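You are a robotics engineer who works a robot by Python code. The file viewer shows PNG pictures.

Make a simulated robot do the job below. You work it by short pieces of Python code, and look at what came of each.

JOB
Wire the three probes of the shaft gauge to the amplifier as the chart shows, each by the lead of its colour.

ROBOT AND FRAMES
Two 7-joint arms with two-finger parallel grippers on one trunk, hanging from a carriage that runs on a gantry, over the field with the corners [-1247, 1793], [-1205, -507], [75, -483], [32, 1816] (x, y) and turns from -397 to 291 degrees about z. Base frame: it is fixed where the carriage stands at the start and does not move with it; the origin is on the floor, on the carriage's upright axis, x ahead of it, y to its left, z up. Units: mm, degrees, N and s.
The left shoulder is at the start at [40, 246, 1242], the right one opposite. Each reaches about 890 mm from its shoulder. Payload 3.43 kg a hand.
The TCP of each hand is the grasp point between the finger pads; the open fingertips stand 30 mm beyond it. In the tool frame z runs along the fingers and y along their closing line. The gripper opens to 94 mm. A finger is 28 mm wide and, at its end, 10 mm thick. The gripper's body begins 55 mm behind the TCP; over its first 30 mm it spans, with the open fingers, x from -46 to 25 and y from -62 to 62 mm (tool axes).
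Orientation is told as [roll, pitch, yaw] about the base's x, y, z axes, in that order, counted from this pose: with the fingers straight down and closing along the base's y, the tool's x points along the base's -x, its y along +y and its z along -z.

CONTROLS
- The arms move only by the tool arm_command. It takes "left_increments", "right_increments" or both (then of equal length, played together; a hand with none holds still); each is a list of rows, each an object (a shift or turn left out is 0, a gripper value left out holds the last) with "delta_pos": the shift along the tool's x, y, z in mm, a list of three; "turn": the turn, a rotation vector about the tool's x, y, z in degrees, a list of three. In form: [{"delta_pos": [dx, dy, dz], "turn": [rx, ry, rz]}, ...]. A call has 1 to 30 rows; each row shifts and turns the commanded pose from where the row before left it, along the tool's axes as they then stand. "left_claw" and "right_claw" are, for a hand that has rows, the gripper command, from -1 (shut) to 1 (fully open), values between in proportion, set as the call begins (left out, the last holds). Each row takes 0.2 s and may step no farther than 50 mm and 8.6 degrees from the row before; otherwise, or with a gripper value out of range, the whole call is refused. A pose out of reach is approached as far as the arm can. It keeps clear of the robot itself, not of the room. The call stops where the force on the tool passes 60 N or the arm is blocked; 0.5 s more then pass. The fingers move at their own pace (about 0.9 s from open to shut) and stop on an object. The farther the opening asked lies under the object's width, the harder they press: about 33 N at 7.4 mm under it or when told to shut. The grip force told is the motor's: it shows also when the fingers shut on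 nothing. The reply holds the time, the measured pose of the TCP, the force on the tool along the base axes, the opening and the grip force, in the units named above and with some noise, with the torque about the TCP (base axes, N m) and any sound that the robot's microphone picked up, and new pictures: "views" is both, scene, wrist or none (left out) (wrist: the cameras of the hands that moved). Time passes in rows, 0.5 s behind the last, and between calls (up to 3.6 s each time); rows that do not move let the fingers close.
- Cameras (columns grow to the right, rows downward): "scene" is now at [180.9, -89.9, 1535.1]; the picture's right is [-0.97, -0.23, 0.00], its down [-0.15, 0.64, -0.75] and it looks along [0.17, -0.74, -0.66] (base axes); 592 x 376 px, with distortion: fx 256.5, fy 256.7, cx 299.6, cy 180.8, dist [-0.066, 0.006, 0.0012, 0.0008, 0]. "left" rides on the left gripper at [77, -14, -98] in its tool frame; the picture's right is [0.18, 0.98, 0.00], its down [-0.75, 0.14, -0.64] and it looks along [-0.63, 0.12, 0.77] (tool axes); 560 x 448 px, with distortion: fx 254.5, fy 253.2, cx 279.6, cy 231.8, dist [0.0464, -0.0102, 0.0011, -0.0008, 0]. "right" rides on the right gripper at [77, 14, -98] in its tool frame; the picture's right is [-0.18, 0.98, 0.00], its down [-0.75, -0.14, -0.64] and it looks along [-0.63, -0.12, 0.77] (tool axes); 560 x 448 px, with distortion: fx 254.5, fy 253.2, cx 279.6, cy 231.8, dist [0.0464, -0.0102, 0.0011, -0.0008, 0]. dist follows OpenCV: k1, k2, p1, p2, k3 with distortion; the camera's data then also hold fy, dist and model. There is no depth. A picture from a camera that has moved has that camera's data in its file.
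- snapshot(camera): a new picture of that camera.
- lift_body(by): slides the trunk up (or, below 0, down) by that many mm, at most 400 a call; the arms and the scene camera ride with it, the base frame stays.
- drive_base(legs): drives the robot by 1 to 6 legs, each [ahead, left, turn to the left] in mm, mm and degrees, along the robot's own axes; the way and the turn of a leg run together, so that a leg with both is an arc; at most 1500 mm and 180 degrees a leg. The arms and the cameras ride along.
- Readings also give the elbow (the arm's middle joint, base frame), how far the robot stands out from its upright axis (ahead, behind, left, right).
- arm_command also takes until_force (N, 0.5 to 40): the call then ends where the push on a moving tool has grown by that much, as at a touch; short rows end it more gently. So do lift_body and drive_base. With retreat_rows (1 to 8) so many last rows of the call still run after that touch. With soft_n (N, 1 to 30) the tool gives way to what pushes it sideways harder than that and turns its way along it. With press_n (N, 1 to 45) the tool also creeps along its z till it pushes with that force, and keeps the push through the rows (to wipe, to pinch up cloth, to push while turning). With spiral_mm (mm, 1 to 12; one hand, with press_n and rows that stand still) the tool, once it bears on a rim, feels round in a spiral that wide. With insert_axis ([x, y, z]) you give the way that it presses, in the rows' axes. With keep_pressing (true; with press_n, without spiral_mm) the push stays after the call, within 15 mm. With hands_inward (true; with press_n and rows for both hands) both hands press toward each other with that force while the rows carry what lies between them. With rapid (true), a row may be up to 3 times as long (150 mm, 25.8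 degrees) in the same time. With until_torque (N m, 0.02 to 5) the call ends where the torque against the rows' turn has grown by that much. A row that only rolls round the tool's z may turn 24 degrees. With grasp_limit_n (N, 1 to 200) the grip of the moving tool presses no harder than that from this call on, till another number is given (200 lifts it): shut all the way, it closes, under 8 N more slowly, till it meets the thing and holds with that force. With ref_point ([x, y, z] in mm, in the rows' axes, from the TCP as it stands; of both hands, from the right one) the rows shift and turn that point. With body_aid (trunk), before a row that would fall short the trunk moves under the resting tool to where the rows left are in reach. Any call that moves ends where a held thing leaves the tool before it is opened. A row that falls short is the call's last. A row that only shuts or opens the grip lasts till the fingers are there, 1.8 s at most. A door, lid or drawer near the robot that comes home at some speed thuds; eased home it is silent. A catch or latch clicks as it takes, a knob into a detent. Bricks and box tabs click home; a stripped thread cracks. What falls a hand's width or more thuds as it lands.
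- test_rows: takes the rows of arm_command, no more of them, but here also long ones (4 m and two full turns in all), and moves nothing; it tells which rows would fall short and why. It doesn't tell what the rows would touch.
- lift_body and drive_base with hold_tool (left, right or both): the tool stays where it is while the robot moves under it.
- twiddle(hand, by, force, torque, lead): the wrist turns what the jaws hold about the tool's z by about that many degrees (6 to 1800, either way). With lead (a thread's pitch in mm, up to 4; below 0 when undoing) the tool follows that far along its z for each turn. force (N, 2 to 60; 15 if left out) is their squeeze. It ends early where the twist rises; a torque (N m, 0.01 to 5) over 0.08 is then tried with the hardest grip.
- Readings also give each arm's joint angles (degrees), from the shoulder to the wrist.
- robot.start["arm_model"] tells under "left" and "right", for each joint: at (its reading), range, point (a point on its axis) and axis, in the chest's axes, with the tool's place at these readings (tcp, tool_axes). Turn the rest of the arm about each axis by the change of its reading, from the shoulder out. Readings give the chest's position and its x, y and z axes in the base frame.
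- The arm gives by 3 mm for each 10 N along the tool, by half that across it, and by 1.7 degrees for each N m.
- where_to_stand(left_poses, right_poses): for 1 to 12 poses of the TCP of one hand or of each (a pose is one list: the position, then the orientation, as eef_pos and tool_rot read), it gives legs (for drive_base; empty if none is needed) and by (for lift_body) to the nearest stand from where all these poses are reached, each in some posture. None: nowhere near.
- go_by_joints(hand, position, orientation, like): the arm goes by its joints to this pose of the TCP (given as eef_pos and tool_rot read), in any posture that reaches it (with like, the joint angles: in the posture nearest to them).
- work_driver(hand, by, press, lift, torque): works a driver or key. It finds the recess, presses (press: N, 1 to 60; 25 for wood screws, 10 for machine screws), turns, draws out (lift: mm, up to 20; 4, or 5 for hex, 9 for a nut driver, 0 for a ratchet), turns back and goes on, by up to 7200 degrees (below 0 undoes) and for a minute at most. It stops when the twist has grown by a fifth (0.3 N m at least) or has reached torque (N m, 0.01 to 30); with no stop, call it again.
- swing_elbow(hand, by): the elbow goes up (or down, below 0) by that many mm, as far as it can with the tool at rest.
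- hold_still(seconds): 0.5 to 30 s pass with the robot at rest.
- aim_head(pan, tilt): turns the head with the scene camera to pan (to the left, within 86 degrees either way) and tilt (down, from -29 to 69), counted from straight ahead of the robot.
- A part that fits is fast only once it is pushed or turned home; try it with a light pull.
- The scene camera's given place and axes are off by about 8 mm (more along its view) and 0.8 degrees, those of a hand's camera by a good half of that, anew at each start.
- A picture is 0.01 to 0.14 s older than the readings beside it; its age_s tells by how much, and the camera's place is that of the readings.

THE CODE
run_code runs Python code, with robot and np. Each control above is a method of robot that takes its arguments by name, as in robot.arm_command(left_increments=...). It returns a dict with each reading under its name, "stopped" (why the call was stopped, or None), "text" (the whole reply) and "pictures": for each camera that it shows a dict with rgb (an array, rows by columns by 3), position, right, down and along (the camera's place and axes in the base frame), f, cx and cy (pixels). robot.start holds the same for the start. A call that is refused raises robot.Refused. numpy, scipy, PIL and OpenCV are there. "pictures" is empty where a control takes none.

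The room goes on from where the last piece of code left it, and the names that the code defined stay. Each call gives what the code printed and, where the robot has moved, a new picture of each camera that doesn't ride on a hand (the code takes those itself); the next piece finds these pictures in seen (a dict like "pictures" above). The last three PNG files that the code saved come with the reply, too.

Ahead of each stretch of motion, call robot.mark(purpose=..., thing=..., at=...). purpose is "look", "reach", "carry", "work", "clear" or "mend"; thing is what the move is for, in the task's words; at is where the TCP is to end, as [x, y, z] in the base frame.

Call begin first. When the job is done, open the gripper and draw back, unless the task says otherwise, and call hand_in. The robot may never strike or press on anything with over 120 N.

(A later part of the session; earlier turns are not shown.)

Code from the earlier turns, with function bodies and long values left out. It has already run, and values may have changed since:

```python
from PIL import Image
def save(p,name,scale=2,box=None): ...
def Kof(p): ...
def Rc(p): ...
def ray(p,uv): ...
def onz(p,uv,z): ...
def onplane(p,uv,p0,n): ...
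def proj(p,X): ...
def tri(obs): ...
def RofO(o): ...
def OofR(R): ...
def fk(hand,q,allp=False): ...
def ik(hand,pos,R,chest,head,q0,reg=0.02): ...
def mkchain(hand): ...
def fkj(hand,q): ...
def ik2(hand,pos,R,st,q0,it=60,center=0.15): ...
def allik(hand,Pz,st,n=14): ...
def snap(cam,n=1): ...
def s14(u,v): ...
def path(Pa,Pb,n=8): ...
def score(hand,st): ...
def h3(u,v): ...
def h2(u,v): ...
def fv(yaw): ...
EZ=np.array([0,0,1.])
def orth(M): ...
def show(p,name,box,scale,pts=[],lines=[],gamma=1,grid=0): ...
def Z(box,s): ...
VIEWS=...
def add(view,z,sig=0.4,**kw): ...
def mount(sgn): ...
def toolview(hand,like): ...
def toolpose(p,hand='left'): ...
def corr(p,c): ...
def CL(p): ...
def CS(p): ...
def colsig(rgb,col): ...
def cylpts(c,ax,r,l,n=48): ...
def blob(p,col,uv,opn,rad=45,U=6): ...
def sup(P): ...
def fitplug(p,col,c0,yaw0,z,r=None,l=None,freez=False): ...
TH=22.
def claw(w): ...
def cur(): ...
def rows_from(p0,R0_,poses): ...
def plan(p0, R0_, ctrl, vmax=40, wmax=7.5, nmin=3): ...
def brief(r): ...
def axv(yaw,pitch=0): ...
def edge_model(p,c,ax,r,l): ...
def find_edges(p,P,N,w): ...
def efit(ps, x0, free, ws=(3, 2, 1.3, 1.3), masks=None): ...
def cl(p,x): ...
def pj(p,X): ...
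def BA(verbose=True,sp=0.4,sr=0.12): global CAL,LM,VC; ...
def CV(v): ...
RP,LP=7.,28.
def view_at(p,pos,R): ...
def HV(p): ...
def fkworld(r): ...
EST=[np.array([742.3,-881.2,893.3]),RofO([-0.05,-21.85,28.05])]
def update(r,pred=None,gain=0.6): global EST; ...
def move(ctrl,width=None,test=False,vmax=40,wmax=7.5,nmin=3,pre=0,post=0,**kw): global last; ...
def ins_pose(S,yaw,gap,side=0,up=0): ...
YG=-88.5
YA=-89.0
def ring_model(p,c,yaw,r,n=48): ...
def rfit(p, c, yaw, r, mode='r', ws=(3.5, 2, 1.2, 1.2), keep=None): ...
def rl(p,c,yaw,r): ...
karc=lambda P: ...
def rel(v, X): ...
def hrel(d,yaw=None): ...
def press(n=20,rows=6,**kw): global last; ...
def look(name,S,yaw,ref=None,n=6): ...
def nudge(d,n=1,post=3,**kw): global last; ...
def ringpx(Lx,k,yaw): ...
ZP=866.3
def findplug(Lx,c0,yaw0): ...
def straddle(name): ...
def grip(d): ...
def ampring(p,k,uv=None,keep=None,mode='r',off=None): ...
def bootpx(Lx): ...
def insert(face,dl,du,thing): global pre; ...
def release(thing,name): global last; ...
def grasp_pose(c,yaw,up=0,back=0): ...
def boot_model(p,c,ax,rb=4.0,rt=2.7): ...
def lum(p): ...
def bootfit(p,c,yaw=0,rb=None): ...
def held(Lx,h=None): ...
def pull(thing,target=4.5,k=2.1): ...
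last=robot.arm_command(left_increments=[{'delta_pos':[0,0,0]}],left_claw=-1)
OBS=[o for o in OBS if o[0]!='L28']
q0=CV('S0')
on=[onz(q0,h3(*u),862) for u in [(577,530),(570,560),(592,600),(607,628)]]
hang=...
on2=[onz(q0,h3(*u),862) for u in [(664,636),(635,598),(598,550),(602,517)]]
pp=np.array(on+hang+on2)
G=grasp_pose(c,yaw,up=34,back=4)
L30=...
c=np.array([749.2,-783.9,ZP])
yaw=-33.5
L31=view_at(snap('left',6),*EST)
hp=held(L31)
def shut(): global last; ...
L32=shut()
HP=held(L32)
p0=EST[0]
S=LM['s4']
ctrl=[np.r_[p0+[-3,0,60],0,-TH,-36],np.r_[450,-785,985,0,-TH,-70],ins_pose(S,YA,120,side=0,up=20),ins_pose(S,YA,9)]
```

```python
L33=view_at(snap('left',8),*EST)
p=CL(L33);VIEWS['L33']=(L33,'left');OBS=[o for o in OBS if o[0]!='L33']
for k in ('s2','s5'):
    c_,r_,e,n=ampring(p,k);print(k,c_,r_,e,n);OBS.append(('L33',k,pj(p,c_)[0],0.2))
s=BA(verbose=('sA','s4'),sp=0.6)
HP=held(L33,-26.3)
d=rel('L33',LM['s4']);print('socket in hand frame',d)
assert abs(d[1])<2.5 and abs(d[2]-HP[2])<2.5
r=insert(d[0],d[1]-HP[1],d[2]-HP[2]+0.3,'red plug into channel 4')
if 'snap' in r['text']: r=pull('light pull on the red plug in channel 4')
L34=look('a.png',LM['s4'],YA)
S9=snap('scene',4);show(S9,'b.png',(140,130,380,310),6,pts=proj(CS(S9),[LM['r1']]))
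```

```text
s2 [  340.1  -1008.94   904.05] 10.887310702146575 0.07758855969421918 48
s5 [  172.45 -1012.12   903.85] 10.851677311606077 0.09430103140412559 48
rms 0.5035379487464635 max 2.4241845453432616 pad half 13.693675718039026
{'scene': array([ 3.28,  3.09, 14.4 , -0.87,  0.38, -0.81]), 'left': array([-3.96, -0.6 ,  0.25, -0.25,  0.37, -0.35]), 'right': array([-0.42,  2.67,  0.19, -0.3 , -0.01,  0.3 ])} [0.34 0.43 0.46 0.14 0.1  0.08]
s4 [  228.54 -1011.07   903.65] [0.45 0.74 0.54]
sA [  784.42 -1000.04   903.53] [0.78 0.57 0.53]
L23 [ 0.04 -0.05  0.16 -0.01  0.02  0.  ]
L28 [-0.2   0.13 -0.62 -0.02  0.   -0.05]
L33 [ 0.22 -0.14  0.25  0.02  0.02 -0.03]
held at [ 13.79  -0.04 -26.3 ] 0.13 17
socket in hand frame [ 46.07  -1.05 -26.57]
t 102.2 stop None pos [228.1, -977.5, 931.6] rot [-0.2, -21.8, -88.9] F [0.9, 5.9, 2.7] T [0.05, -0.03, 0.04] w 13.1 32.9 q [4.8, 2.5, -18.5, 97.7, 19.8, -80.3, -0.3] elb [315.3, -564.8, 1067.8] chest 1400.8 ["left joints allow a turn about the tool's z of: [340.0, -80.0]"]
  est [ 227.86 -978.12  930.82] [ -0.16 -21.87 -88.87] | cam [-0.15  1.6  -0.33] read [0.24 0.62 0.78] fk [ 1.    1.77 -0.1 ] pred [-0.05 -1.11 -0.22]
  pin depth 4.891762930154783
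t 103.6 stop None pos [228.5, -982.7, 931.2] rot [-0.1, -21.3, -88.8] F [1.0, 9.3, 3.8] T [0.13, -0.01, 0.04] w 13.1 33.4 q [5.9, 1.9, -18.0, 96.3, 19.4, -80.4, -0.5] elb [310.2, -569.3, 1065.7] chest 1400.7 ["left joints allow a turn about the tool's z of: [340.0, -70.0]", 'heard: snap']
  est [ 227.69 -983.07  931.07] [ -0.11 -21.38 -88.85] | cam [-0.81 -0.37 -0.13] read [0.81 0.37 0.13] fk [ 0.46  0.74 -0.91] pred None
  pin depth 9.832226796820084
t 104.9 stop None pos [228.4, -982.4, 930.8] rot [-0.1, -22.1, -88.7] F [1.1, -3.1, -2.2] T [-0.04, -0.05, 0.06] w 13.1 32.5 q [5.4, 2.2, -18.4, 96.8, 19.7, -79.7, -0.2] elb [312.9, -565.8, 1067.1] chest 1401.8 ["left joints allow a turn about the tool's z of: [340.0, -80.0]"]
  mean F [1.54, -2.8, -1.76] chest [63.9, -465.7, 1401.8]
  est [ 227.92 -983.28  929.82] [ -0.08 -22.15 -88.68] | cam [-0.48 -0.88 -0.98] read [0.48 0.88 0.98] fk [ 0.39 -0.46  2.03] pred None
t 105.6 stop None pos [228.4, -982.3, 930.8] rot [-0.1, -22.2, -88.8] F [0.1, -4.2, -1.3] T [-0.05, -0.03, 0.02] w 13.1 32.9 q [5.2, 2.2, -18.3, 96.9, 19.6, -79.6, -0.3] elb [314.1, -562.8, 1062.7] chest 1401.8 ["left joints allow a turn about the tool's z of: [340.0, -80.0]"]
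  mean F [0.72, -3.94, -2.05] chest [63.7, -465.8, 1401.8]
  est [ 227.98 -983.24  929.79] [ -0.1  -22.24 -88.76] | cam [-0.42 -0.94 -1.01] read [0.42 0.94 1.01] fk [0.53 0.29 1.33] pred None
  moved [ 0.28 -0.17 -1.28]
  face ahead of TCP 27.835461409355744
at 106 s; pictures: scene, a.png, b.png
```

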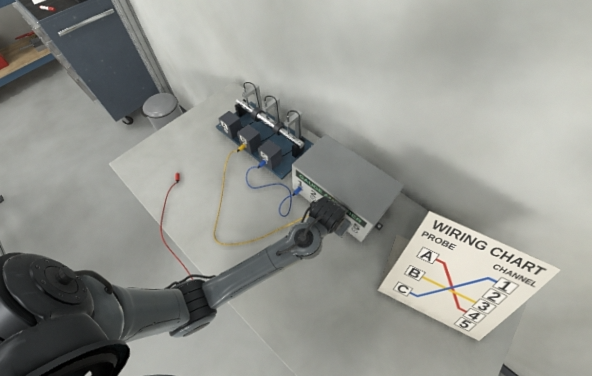

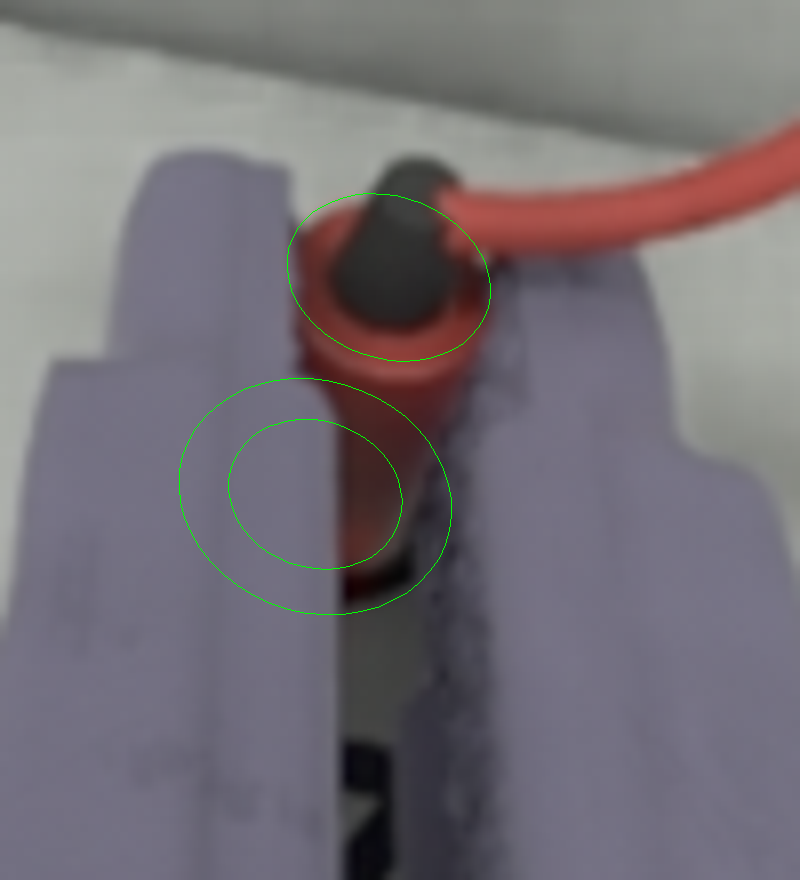

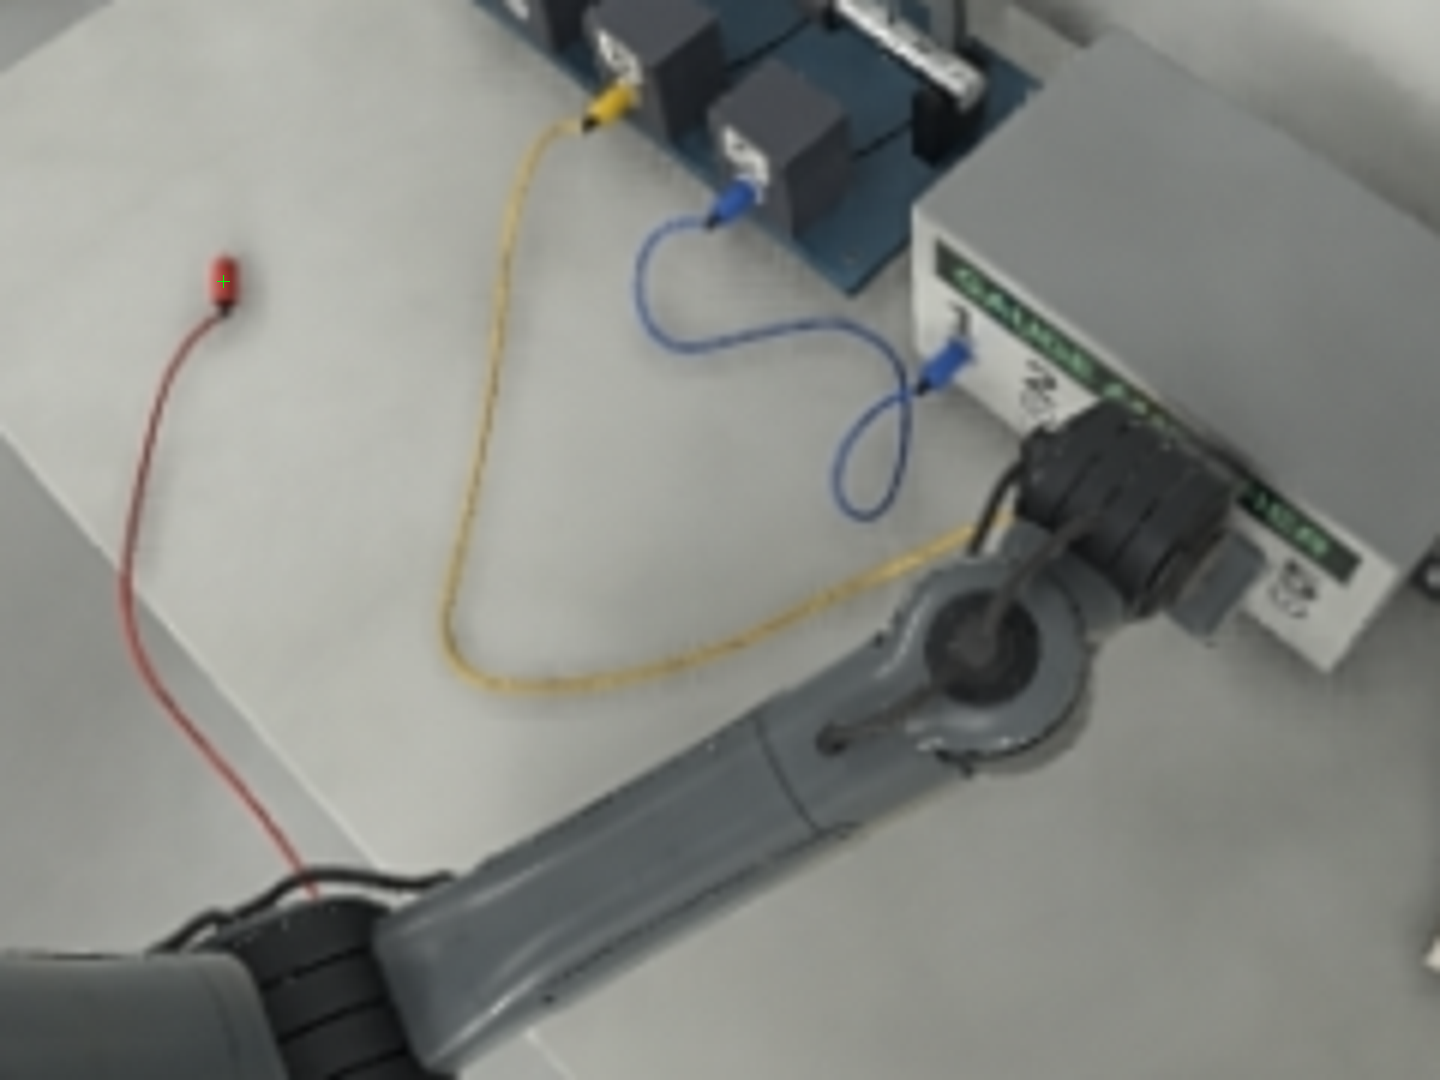

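```python
c=np.array([771.6,-751.5,ZP]);yaw=-33.2
EST[1]=RofO([-0.1,-22.05,-88.8])
p0=EST[0];G=grasp_pose(c,yaw,up=34,back=4)
ctrl=[np.r_[p0-26*fv(YA)+60*EZ,0,-TH,YA],np.r_[520,-830,985,0,-TH,-52],G]
if move(ctrl,test=True):
    La=release('red plug in channel 4','a.png')
    robot.mark(purpose='reach',thing='second plug of the red lead',at=grasp_pose(c,yaw)[:3].tolist())
    r=move(ctrl)
    L35=view_at(snap('left',6),*EST);x=findplug(L35,c,yaw);cb=bootfit(CL(L35),x[:3],x[3],rb=4.2);print(cb)
    show(L35,'b.png',(150,60,450,260),5,lines=cl(CL(L35),x))
```

```text
20 every row is in reach
t 107.2 stop None pos [228.5, -982.3, 930.7] rot [-0.1, -22.2, -88.8] F [0.3, 0.4, -0.9] T [0.0, -0.01, 0.0] w 27.2 0.0 q [5.3, 2.2, -18.3, 96.8, 19.6, -79.5, -0.2] elb [312.1, -565.2, 1067.4] chest 1401.8 ["left joints allow a turn about the tool's z of: [340.0, -80.0]"]
  est [ 228.13 -983.19  930.07] [ -0.1  -22.15 -88.76] | cam [-0.05 -0.79 -0.06] read [0.37 0.89 0.63] fk [ 0.45 -0.04  0.99] pred [-0.16 -0.05 -0.29]
t 111.7 stop None pos [756.7, -740.1, 927.9] rot [0.0, -21.8, -33.8] F [-0.7, -0.1, -0.1] T [0.02, 0.0, 0.0] w 27.2 0.0 q [9.9, 4.2, 64.6, 92.6, 18.6, -78.5, -28.6] elb [362.2, -573.6, 1072.4] chest 1401.8 ["left joints allow a turn about the tool's z of: [300.0, -340.0]"]
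  est [ 756.25 -741.02  927.61] [  0.02 -21.79 -33.6 ] | cam [-0.51 -0.66 -0.13] read [0.45 0.92 0.29] fk [0.81 1.38 1.02] pred [ 0.12 -0.51 -0.31]
plug on bench [ 772.44 -752.39  866.3   -33.1 ] 0.41 33
  free height [ 771.5  -751.93  867.14  -32.97] 0.43 34
(array([ 771.99, -752.01,  866.3 ]), np.float64(4.2), np.float64(0.11), 17)
at 112 s; pictures: scene, a.png, b.png
```

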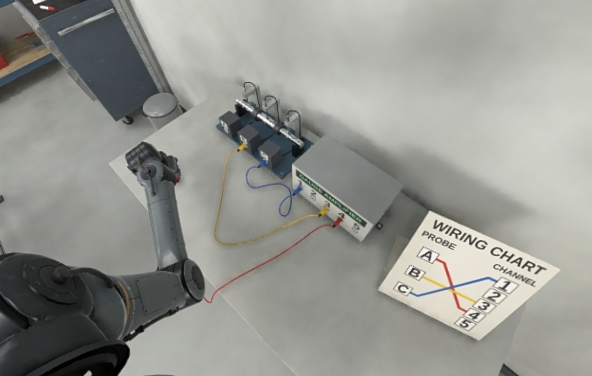

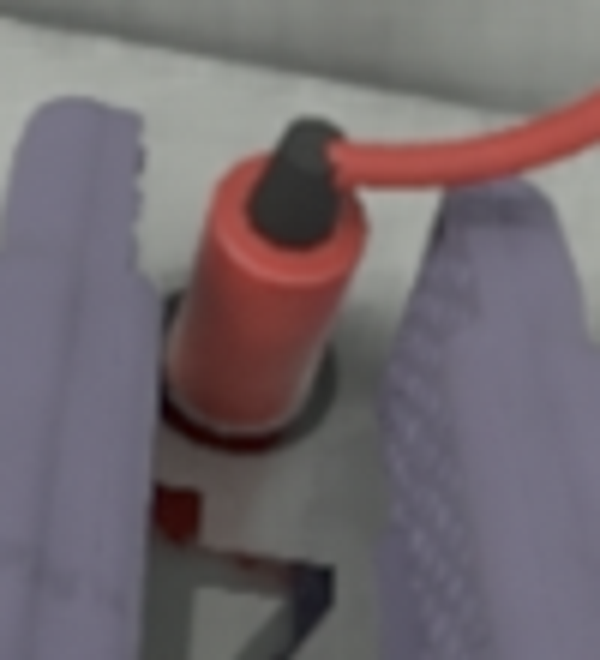

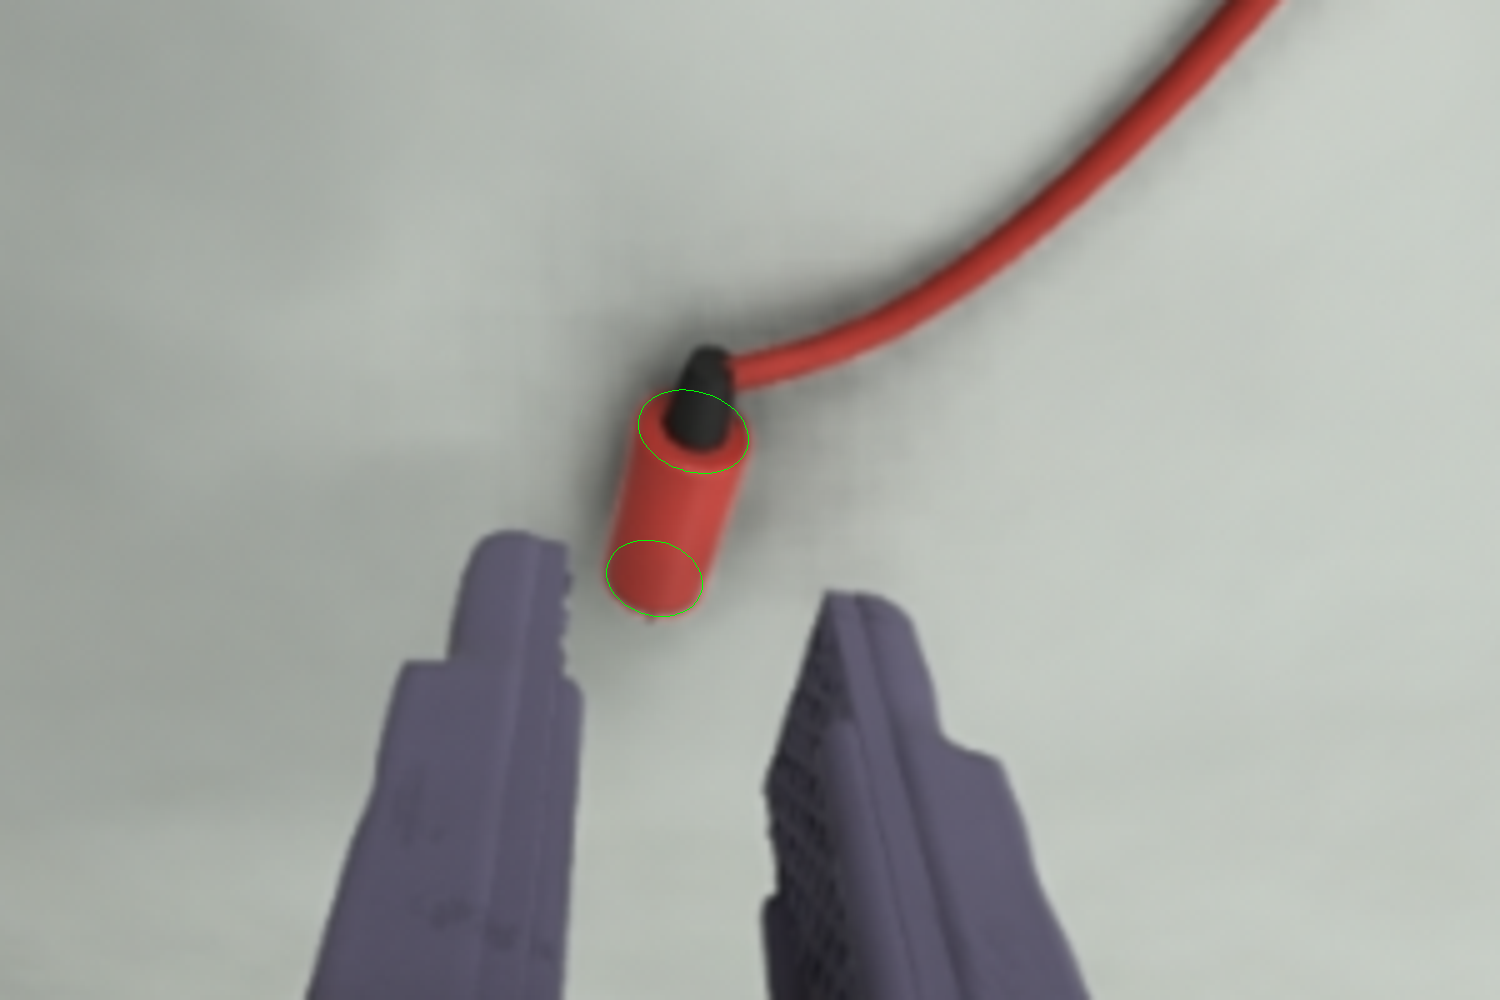

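```python
c=np.array([772.0,-752.0,ZP]);yaw=-33.1
r=move([grasp_pose(c,yaw,up=16),grasp_pose(c,yaw,up=0.4)],vmax=14)
L36=view_at(snap('left',6),*EST);hp=held(L36)
show(L36,'a.png',(220,130,350,250),7,lines=cl(HV(L36),np.r_[hp,0,0,RP,LP]),gamma=0.8)
p0=EST[0];S=LM['sA']
move([np.r_[p0+[0,-3,50],0,-TH,-38],ins_pose(S,YG,95,side=-3,up=16),ins_pose(S,YG,-22)],test=True)
```

```text
t 113.3 stop None pos [761.5, -741.8, 895.1] rot [-0.1, -22.1, -32.6] F [0.3, 0.1, 0.3] T [0.0, 0.02, -0.01] w 27.2 0.0 q [11.8, 3.8, 67.1, 86.8, 16.8, -72.4, -28.5] elb [361.2, -583.4, 1074.9] chest 1401.8 ["left joints allow a turn about the tool's z of: [330.0, -330.0]"]
  est [ 760.71 -743.16  894.29] [ -0.05 -22.06 -32.85] | cam [0.43 0.82 0.36] read [0.79 1.36 0.81] fk [0.44 0.46 0.68] pred [-0.61 -1.09 -0.59]
held at [ 12.74  -0.62 -27.99] 0.1 17
14 every row is in reach
at 113 s; pictures: scene, a.png
```

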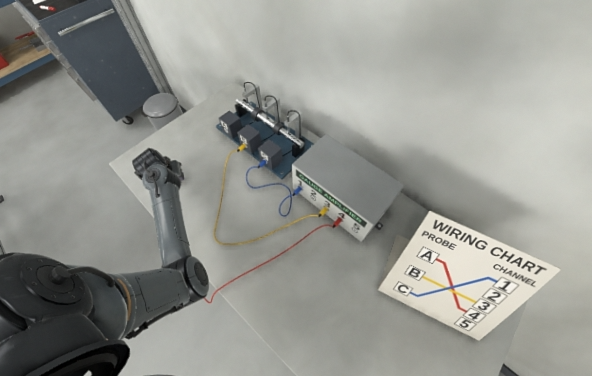

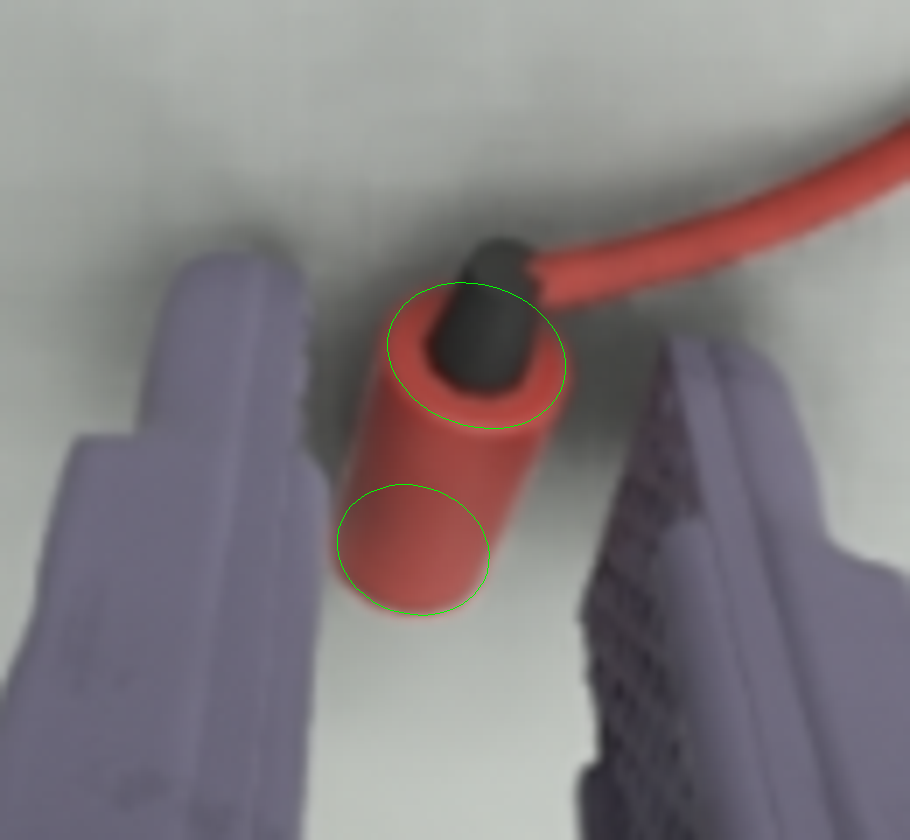

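```python
L37=grip([-0.8,-0.5,-0.5])
assert 11.5<last['left_grip_width']<14.5
HP=held(L37)
p0=EST[0];S=LM['sA']
ctrl=[np.r_[p0+[0,-3,50],0,-TH,-38],ins_pose(S,YG,95,side=-3,up=16),ins_pose(S,YG,8)]
if move(ctrl,test=True):
    robot.mark(purpose='carry',thing='red lead, second plug, to probe A',at=ins_pose(S,YG,-10)[:3].tolist())
    r=move(ctrl)
    L38=look('a.png',S,YG,None,8);p=CL(L38);held(L38,HP[2])
    show(L38,'b.png',(0,0,560,330),3,lines=[rl(p,LM[k],YG,11) for k in ('sB',)],pts=proj(p,LM['baseTL']))
```

```text
t 114.0 stop None pos [759.3, -742.8, 894.5] rot [-0.1, -22.1, -32.6] F [-0.1, -0.1, -0.4] T [0.02, -0.01, 0.02] w 13.4 32.7 q [11.8, 3.6, 67.1, 86.9, 16.8, -72.3, -28.5] elb [362.2, -584.7, 1072.7] chest 1401.8 ["left joints allow a turn about the tool's z of: [330.0, -330.0]"]
  est [ 759.3  -743.27  893.83] [ -0.08 -22.11 -32.71] | cam [-0.93 -0.74 -0.58] read [-0.    0.47  0.67] fk [0.5  0.33 0.45] pred [ 0.47  0.13 -0.05]
held at [ 15.25   0.07 -27.53] 0.13 17
13 every row is in reach
t 117.0 stop None pos [781.6, -952.0, 931.2] rot [0.2, -22.2, -88.6] F [0.7, -0.4, -0.4] T [0.01, 0.01, 0.0] w 13.0 32.9 q [34.2, 26.1, 58.5, 45.0, -8.0, -72.8, -53.3] elb [484.6, -680.6, 1168.9] chest 1401.8 ["left joints allow a turn about the tool's z of: [190.0, -340.0]"]
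  est [ 781.41 -952.21  930.64] [  0.15 -22.15 -88.6 ] | cam [-1.04  0.09 -0.77] read [0.19 0.21 0.56] fk [0.4  0.43 0.14] pred [ 1.7  -0.6   0.43]
  face ahead of TCP 47.89860708650625
held at [ 15.29   0.01 -27.53] 0.17 17
at 117 s; pictures: scene, a.png, b.png
```

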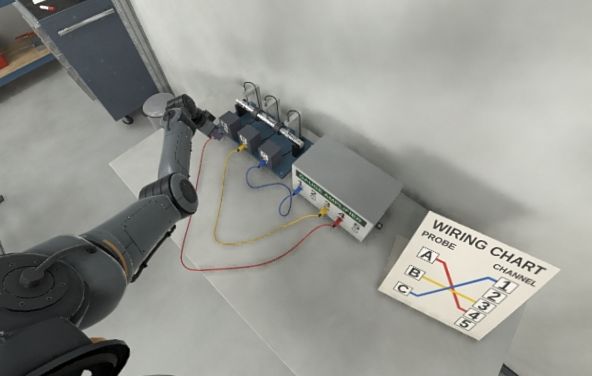

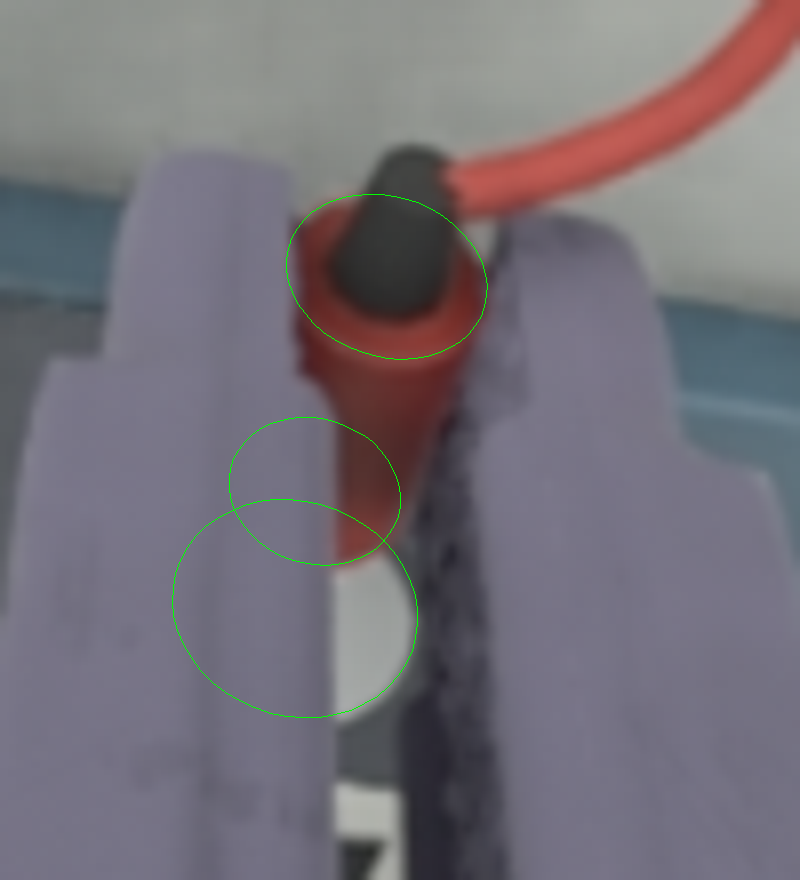

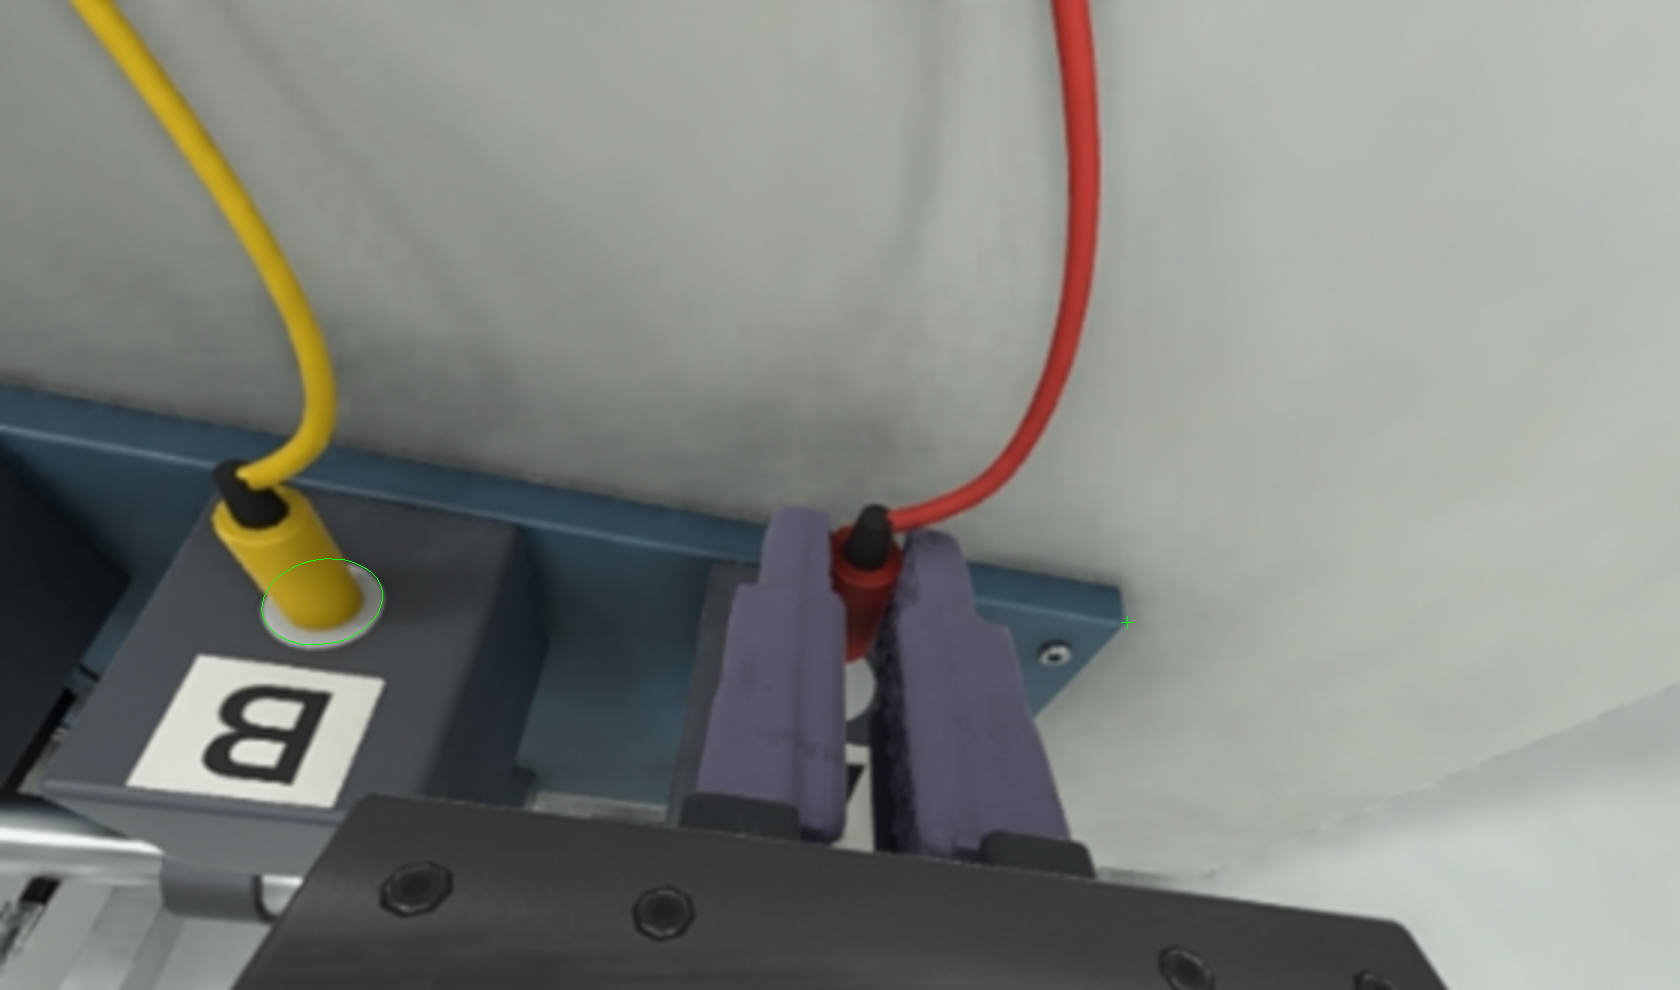

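```python
L38=view_at(snap('left',8),*EST)
p=CL(L38);VIEWS['L38']=(L38,'left');OBS=[o for o in OBS if o[0]!='L38']
c_,r_,e,n=rfit(p,LM['sB']+[0,0,0.6],YG,11.05,'n',ws=(1.5,1.2,1),keep=lambda P:(P[:,1]>202)|(P[:,0]>122));print('B',c_,r_,e,n);OBS.append(('L38','sB',pj(p,c_)[0],0.3))
c_,r_,e,n=rfit(p,LM['sA'],YG,11.05,'n',ws=(2,1.2,1),keep=lambda P:(P[:,0]>283)&(P[:,1]>219.5));print('A',c_,r_,e,n);OBS.append(('L38','sA',pj(p,c_)[0],0.25))
add('L38',Z((0,0),3),sig=0.7,baseTL=(1126,625))
s=BA(verbose=('sA','sB'),sp=0.6)
d=rel('L38',LM['sA']);print('socket in hand frame',d)
assert abs(d[1])<3 and abs(d[2]-HP[2])<2.5
r=insert(d[0],d[1]-HP[1],d[2]-HP[2]+0.2,'red plug into the socket of probe A')
if 'snap' in r['text']: r=pull('light pull on the red plug in probe A')
L39=look('a.png',LM['sA'],YG)
```

```text
B [  675.   -1002.55   904.36] 11.05 0.09658715402338222 30
A [  783.96 -1000.06   904.51] 11.05 0.10017254606273067 13
rms 0.50221019820504 max 2.411359035424481 pad half 13.710220014316539
{'scene': array([ 3.06,  3.16, 14.47, -0.86,  0.39, -0.79]), 'left': array([-3.82, -0.53,  0.11, -0.22,  0.32, -0.33]), 'right': array([-0.4 ,  2.67,  0.24, -0.31, -0.02,  0.31])} [0.32 0.42 0.44 0.14 0.1  0.07]
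sA [  784.1  -1000.18   903.72] [0.57 0.51 0.47]
sB [  674.4  -1002.63   903.7 ] [0.43 0.48 0.48]
L28 [-0.29  0.24 -0.4  -0.03 -0.01 -0.05]
L33 [ 0.22 -0.14  0.18  0.02  0.03 -0.03]
L38 [ 0.16 -0.39 -0.36  0.05 -0.01 -0.01]
socket in hand frame [ 48.55   1.39 -26.73]
t 118.9 stop None pos [783.2, -964.2, 932.3] rot [0.1, -21.8, -88.7] F [-1.8, 5.8, 3.4] T [0.02, 0.07, -0.04] w 13.0 33.0 q [36.7, 28.3, 55.9, 39.6, -6.9, -70.6, -52.8] elb [495.4, -687.9, 1183.8] chest 1401.9 ["left joints allow a turn about the tool's z of: [170.0, -290.0]"]
  est [ 783.06 -966.39  932.05] [  0.1  -22.   -88.61] | cam [-0.21 -0.02  0.55] read [0.14 2.19 0.25] fk [1.54 1.24 0.45] pred [ 0.03 -1.08 -0.4 ]
  pin depth 4.918534763944269
t 120.2 stop None pos [783.9, -971.7, 931.6] rot [0.1, -21.4, -88.6] F [-3.0, 8.7, 2.8] T [0.17, 0.04, -0.05] w 13.0 33.3 q [38.3, 29.6, 54.3, 36.1, -6.1, -69.3, -52.7] elb [499.4, -691.2, 1192.2] chest 1401.8 ["left joints allow a turn about the tool's z of: [160.0, -280.0]", 'heard: snap']
  est [ 783.63 -972.36  931.36] [  0.02 -21.42 -88.56] | cam [-0.27 -0.66 -0.24] read [0.27 0.66 0.24] fk [0.69 0.17 0.39] pred None
  pin depth 10.901174579798507
t 121.4 stop None pos [783.6, -971.3, 931.2] rot [0.4, -22.2, -88.7] F [2.0, -5.5, -2.3] T [-0.06, -0.08, 0.04] w 13.0 32.9 q [37.2, 28.7, 55.4, 38.2, -6.8, -69.3, -52.7] elb [498.6, -691.0, 1184.6] chest 1402.0 ["left joints allow a turn about the tool's z of: [170.0, -290.0]"]
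  mean F [1.43, -4.31, -2.0] chest [64.0, -465.3, 1402.0]
  est [ 783.03 -971.69  931.03] [  0.36 -22.29 -88.64] | cam [-0.57 -0.39 -0.17] read [0.57 0.39 0.17] fk [1.86 0.81 0.91] pred None
  moved [-0.61  0.67 -0.33]
  face ahead of TCP 28.50966394023728
at 121 s; pictures: scene, a.png
```

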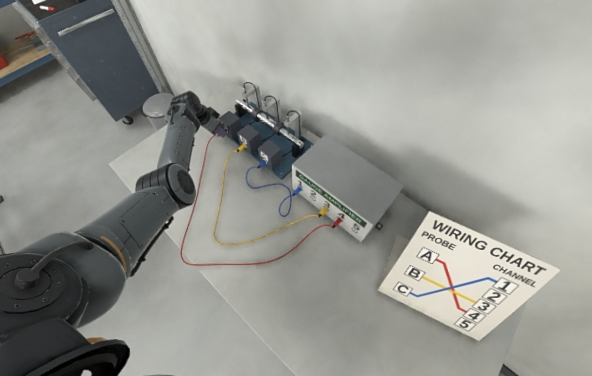

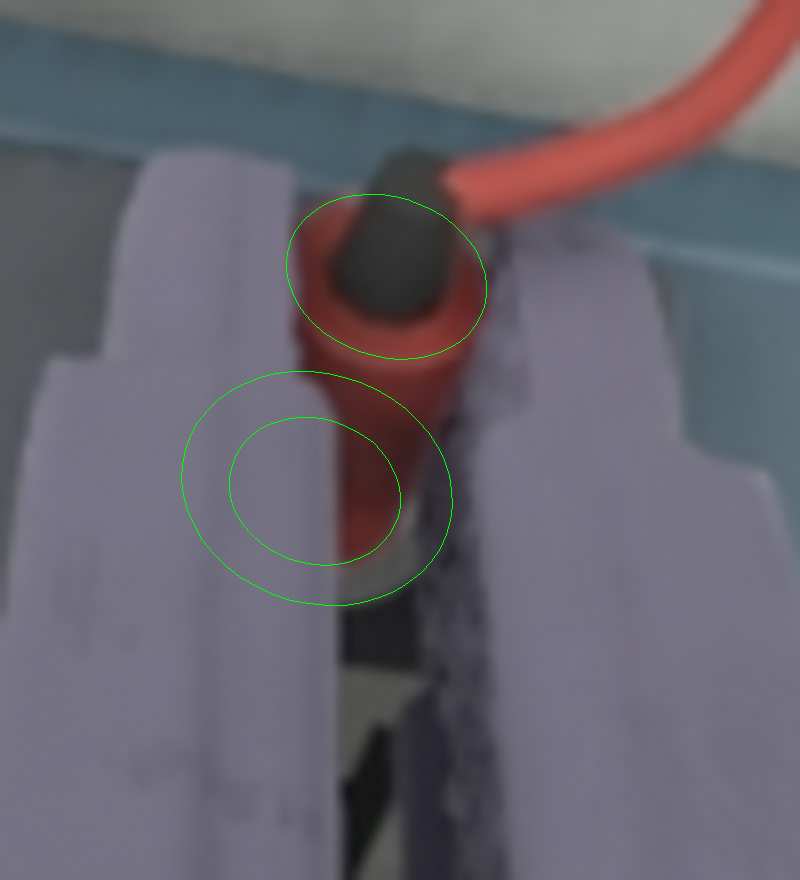

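```python
p0=EST[0]
ctrl=[np.r_[p0-28*fv(YG)+65*EZ,0,-TH,YG],np.r_[690,-790,1060,0,-TH,-100]]
if move(ctrl,test=True):
    La=release('red plug in probe A','a.png')
    robot.mark(purpose='clear',thing='the wired gauge and amplifier',at=[690,-790,1060])
    r=move(ctrl,width=94)
    L40=view_at(snap('left',8),*EST);S10=snap('scene',6)
    Image.fromarray(L40['rgb'].astype(np.uint8)).crop((0,0,560,300)).rotate(180).resize((1680,900),Image.LANCZOS).save('b.png')
    show(S10,'c.png',(150,70,570,350),4)
```

```text
9 every row is in reach
t 123.0 stop None pos [782.3, -971.3, 931.4] rot [0.4, -22.5, -88.5] F [0.6, -0.5, -0.6] T [-0.02, 0.01, 0.0] w 27.1 0.0 q [37.3, 28.7, 55.6, 38.1, -6.9, -69.1, -52.7] elb [496.4, -689.8, 1183.0] chest 1401.8 ["left joints allow a turn about the tool's z of: [160.0, -280.0]"]
  est [ 782.6  -971.72  930.88] [  0.39 -22.39 -88.61] | cam [-0.54 -0.48 -0.81] read [-0.3   0.42  0.52] fk [1.54 1.19 0.66] pred [0.42 0.03 0.14]
t 125.5 stop None pos [693.2, -787.8, 1062.5] rot [-0.4, -21.4, -99.9] F [0.3, -0.3, 0.8] T [-0.02, 0.04, 0.03] w 94.0 0.0 q [26.4, 5.8, 72.5, 104.1, -5.0, -115.3, -77.3] elb [372.1, -660.1, 1107.6] chest 1401.5 ["left joints allow a turn about the tool's z of: [100.0, -30.0]"]
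  est [ 692.25 -788.69 1061.46] [ -0.39 -21.44 -99.86] | cam [-0.95 -0.89 -1.04] read [0.95 0.89 1.04] fk [0.33 0.55 0.86] pred None
at 125 s; pictures: scene, a.png, b.png, c.png
```

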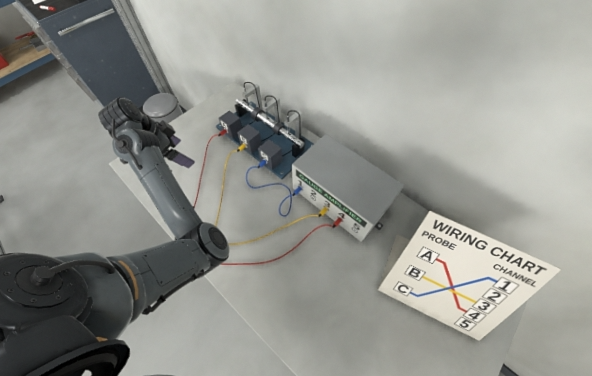

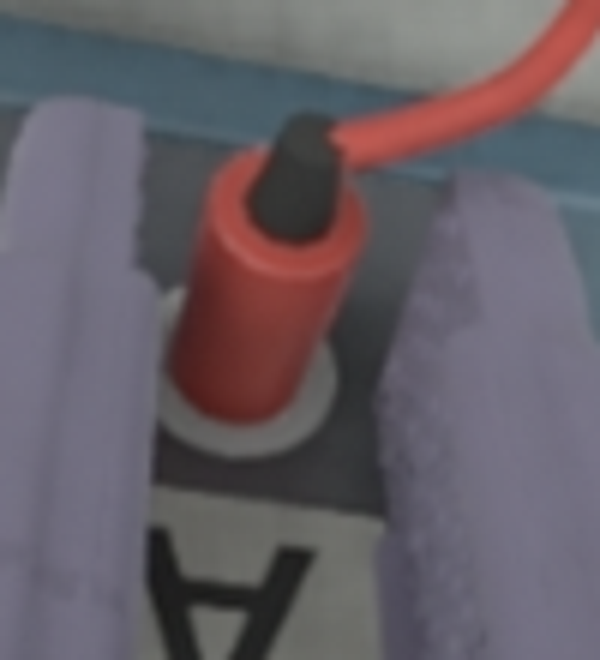

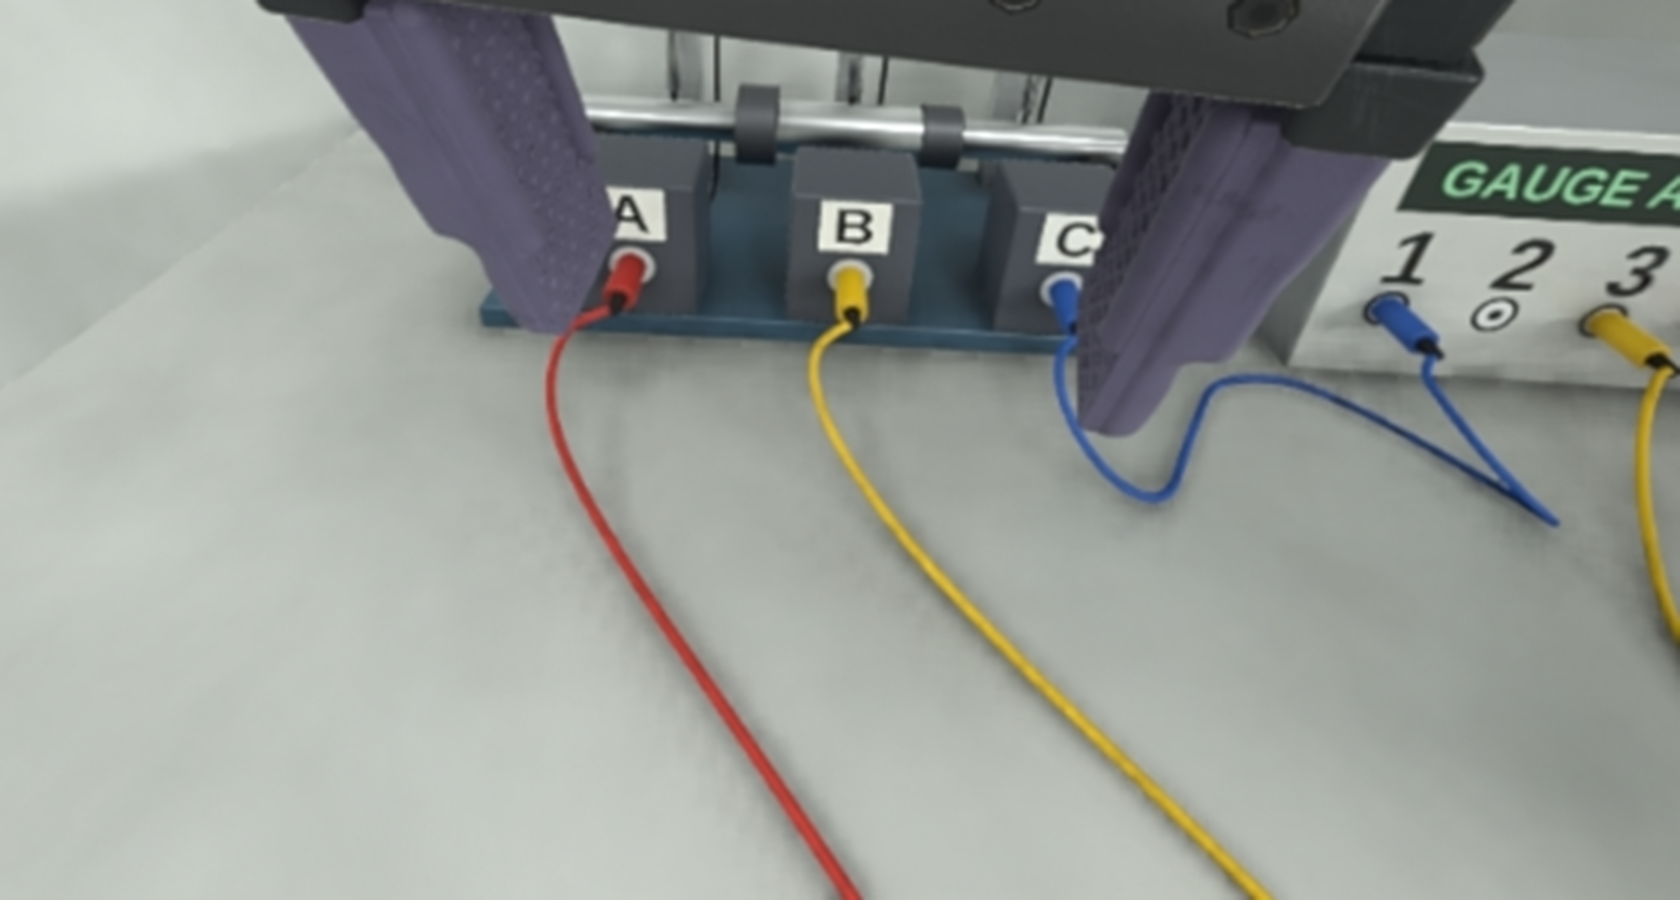

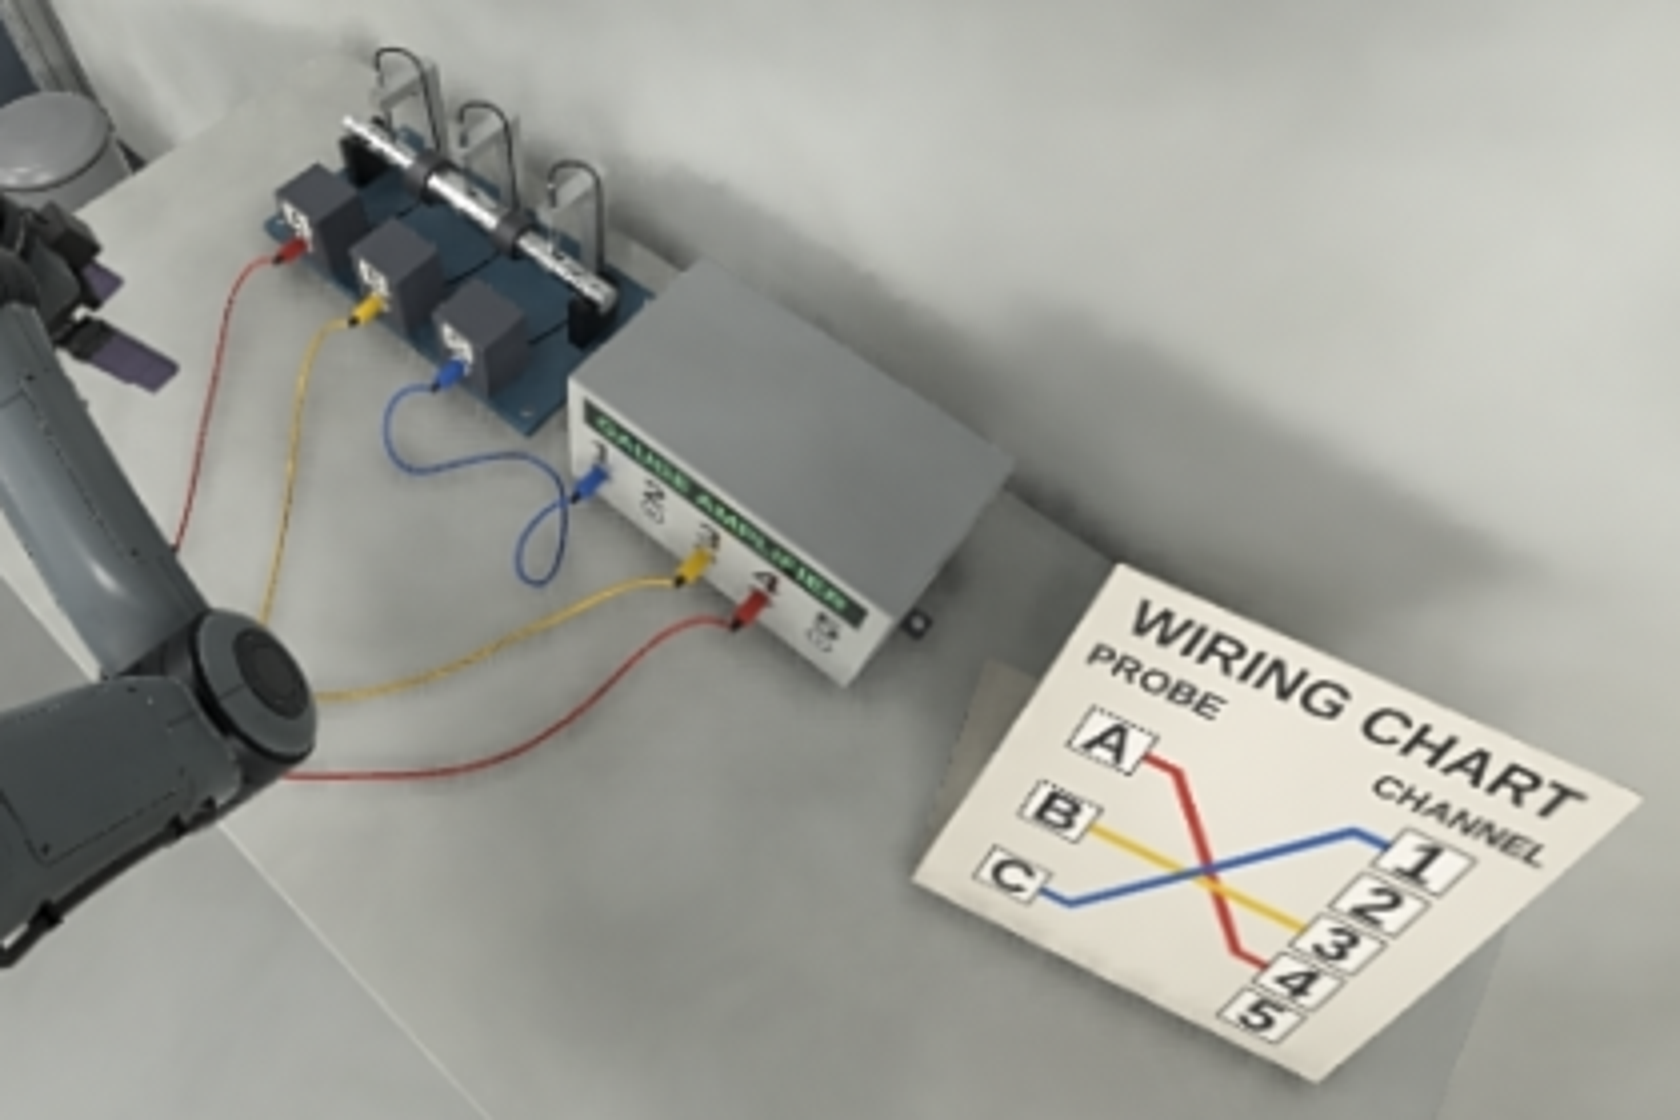

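Request:
hand_in()

```text
Handed in.
```

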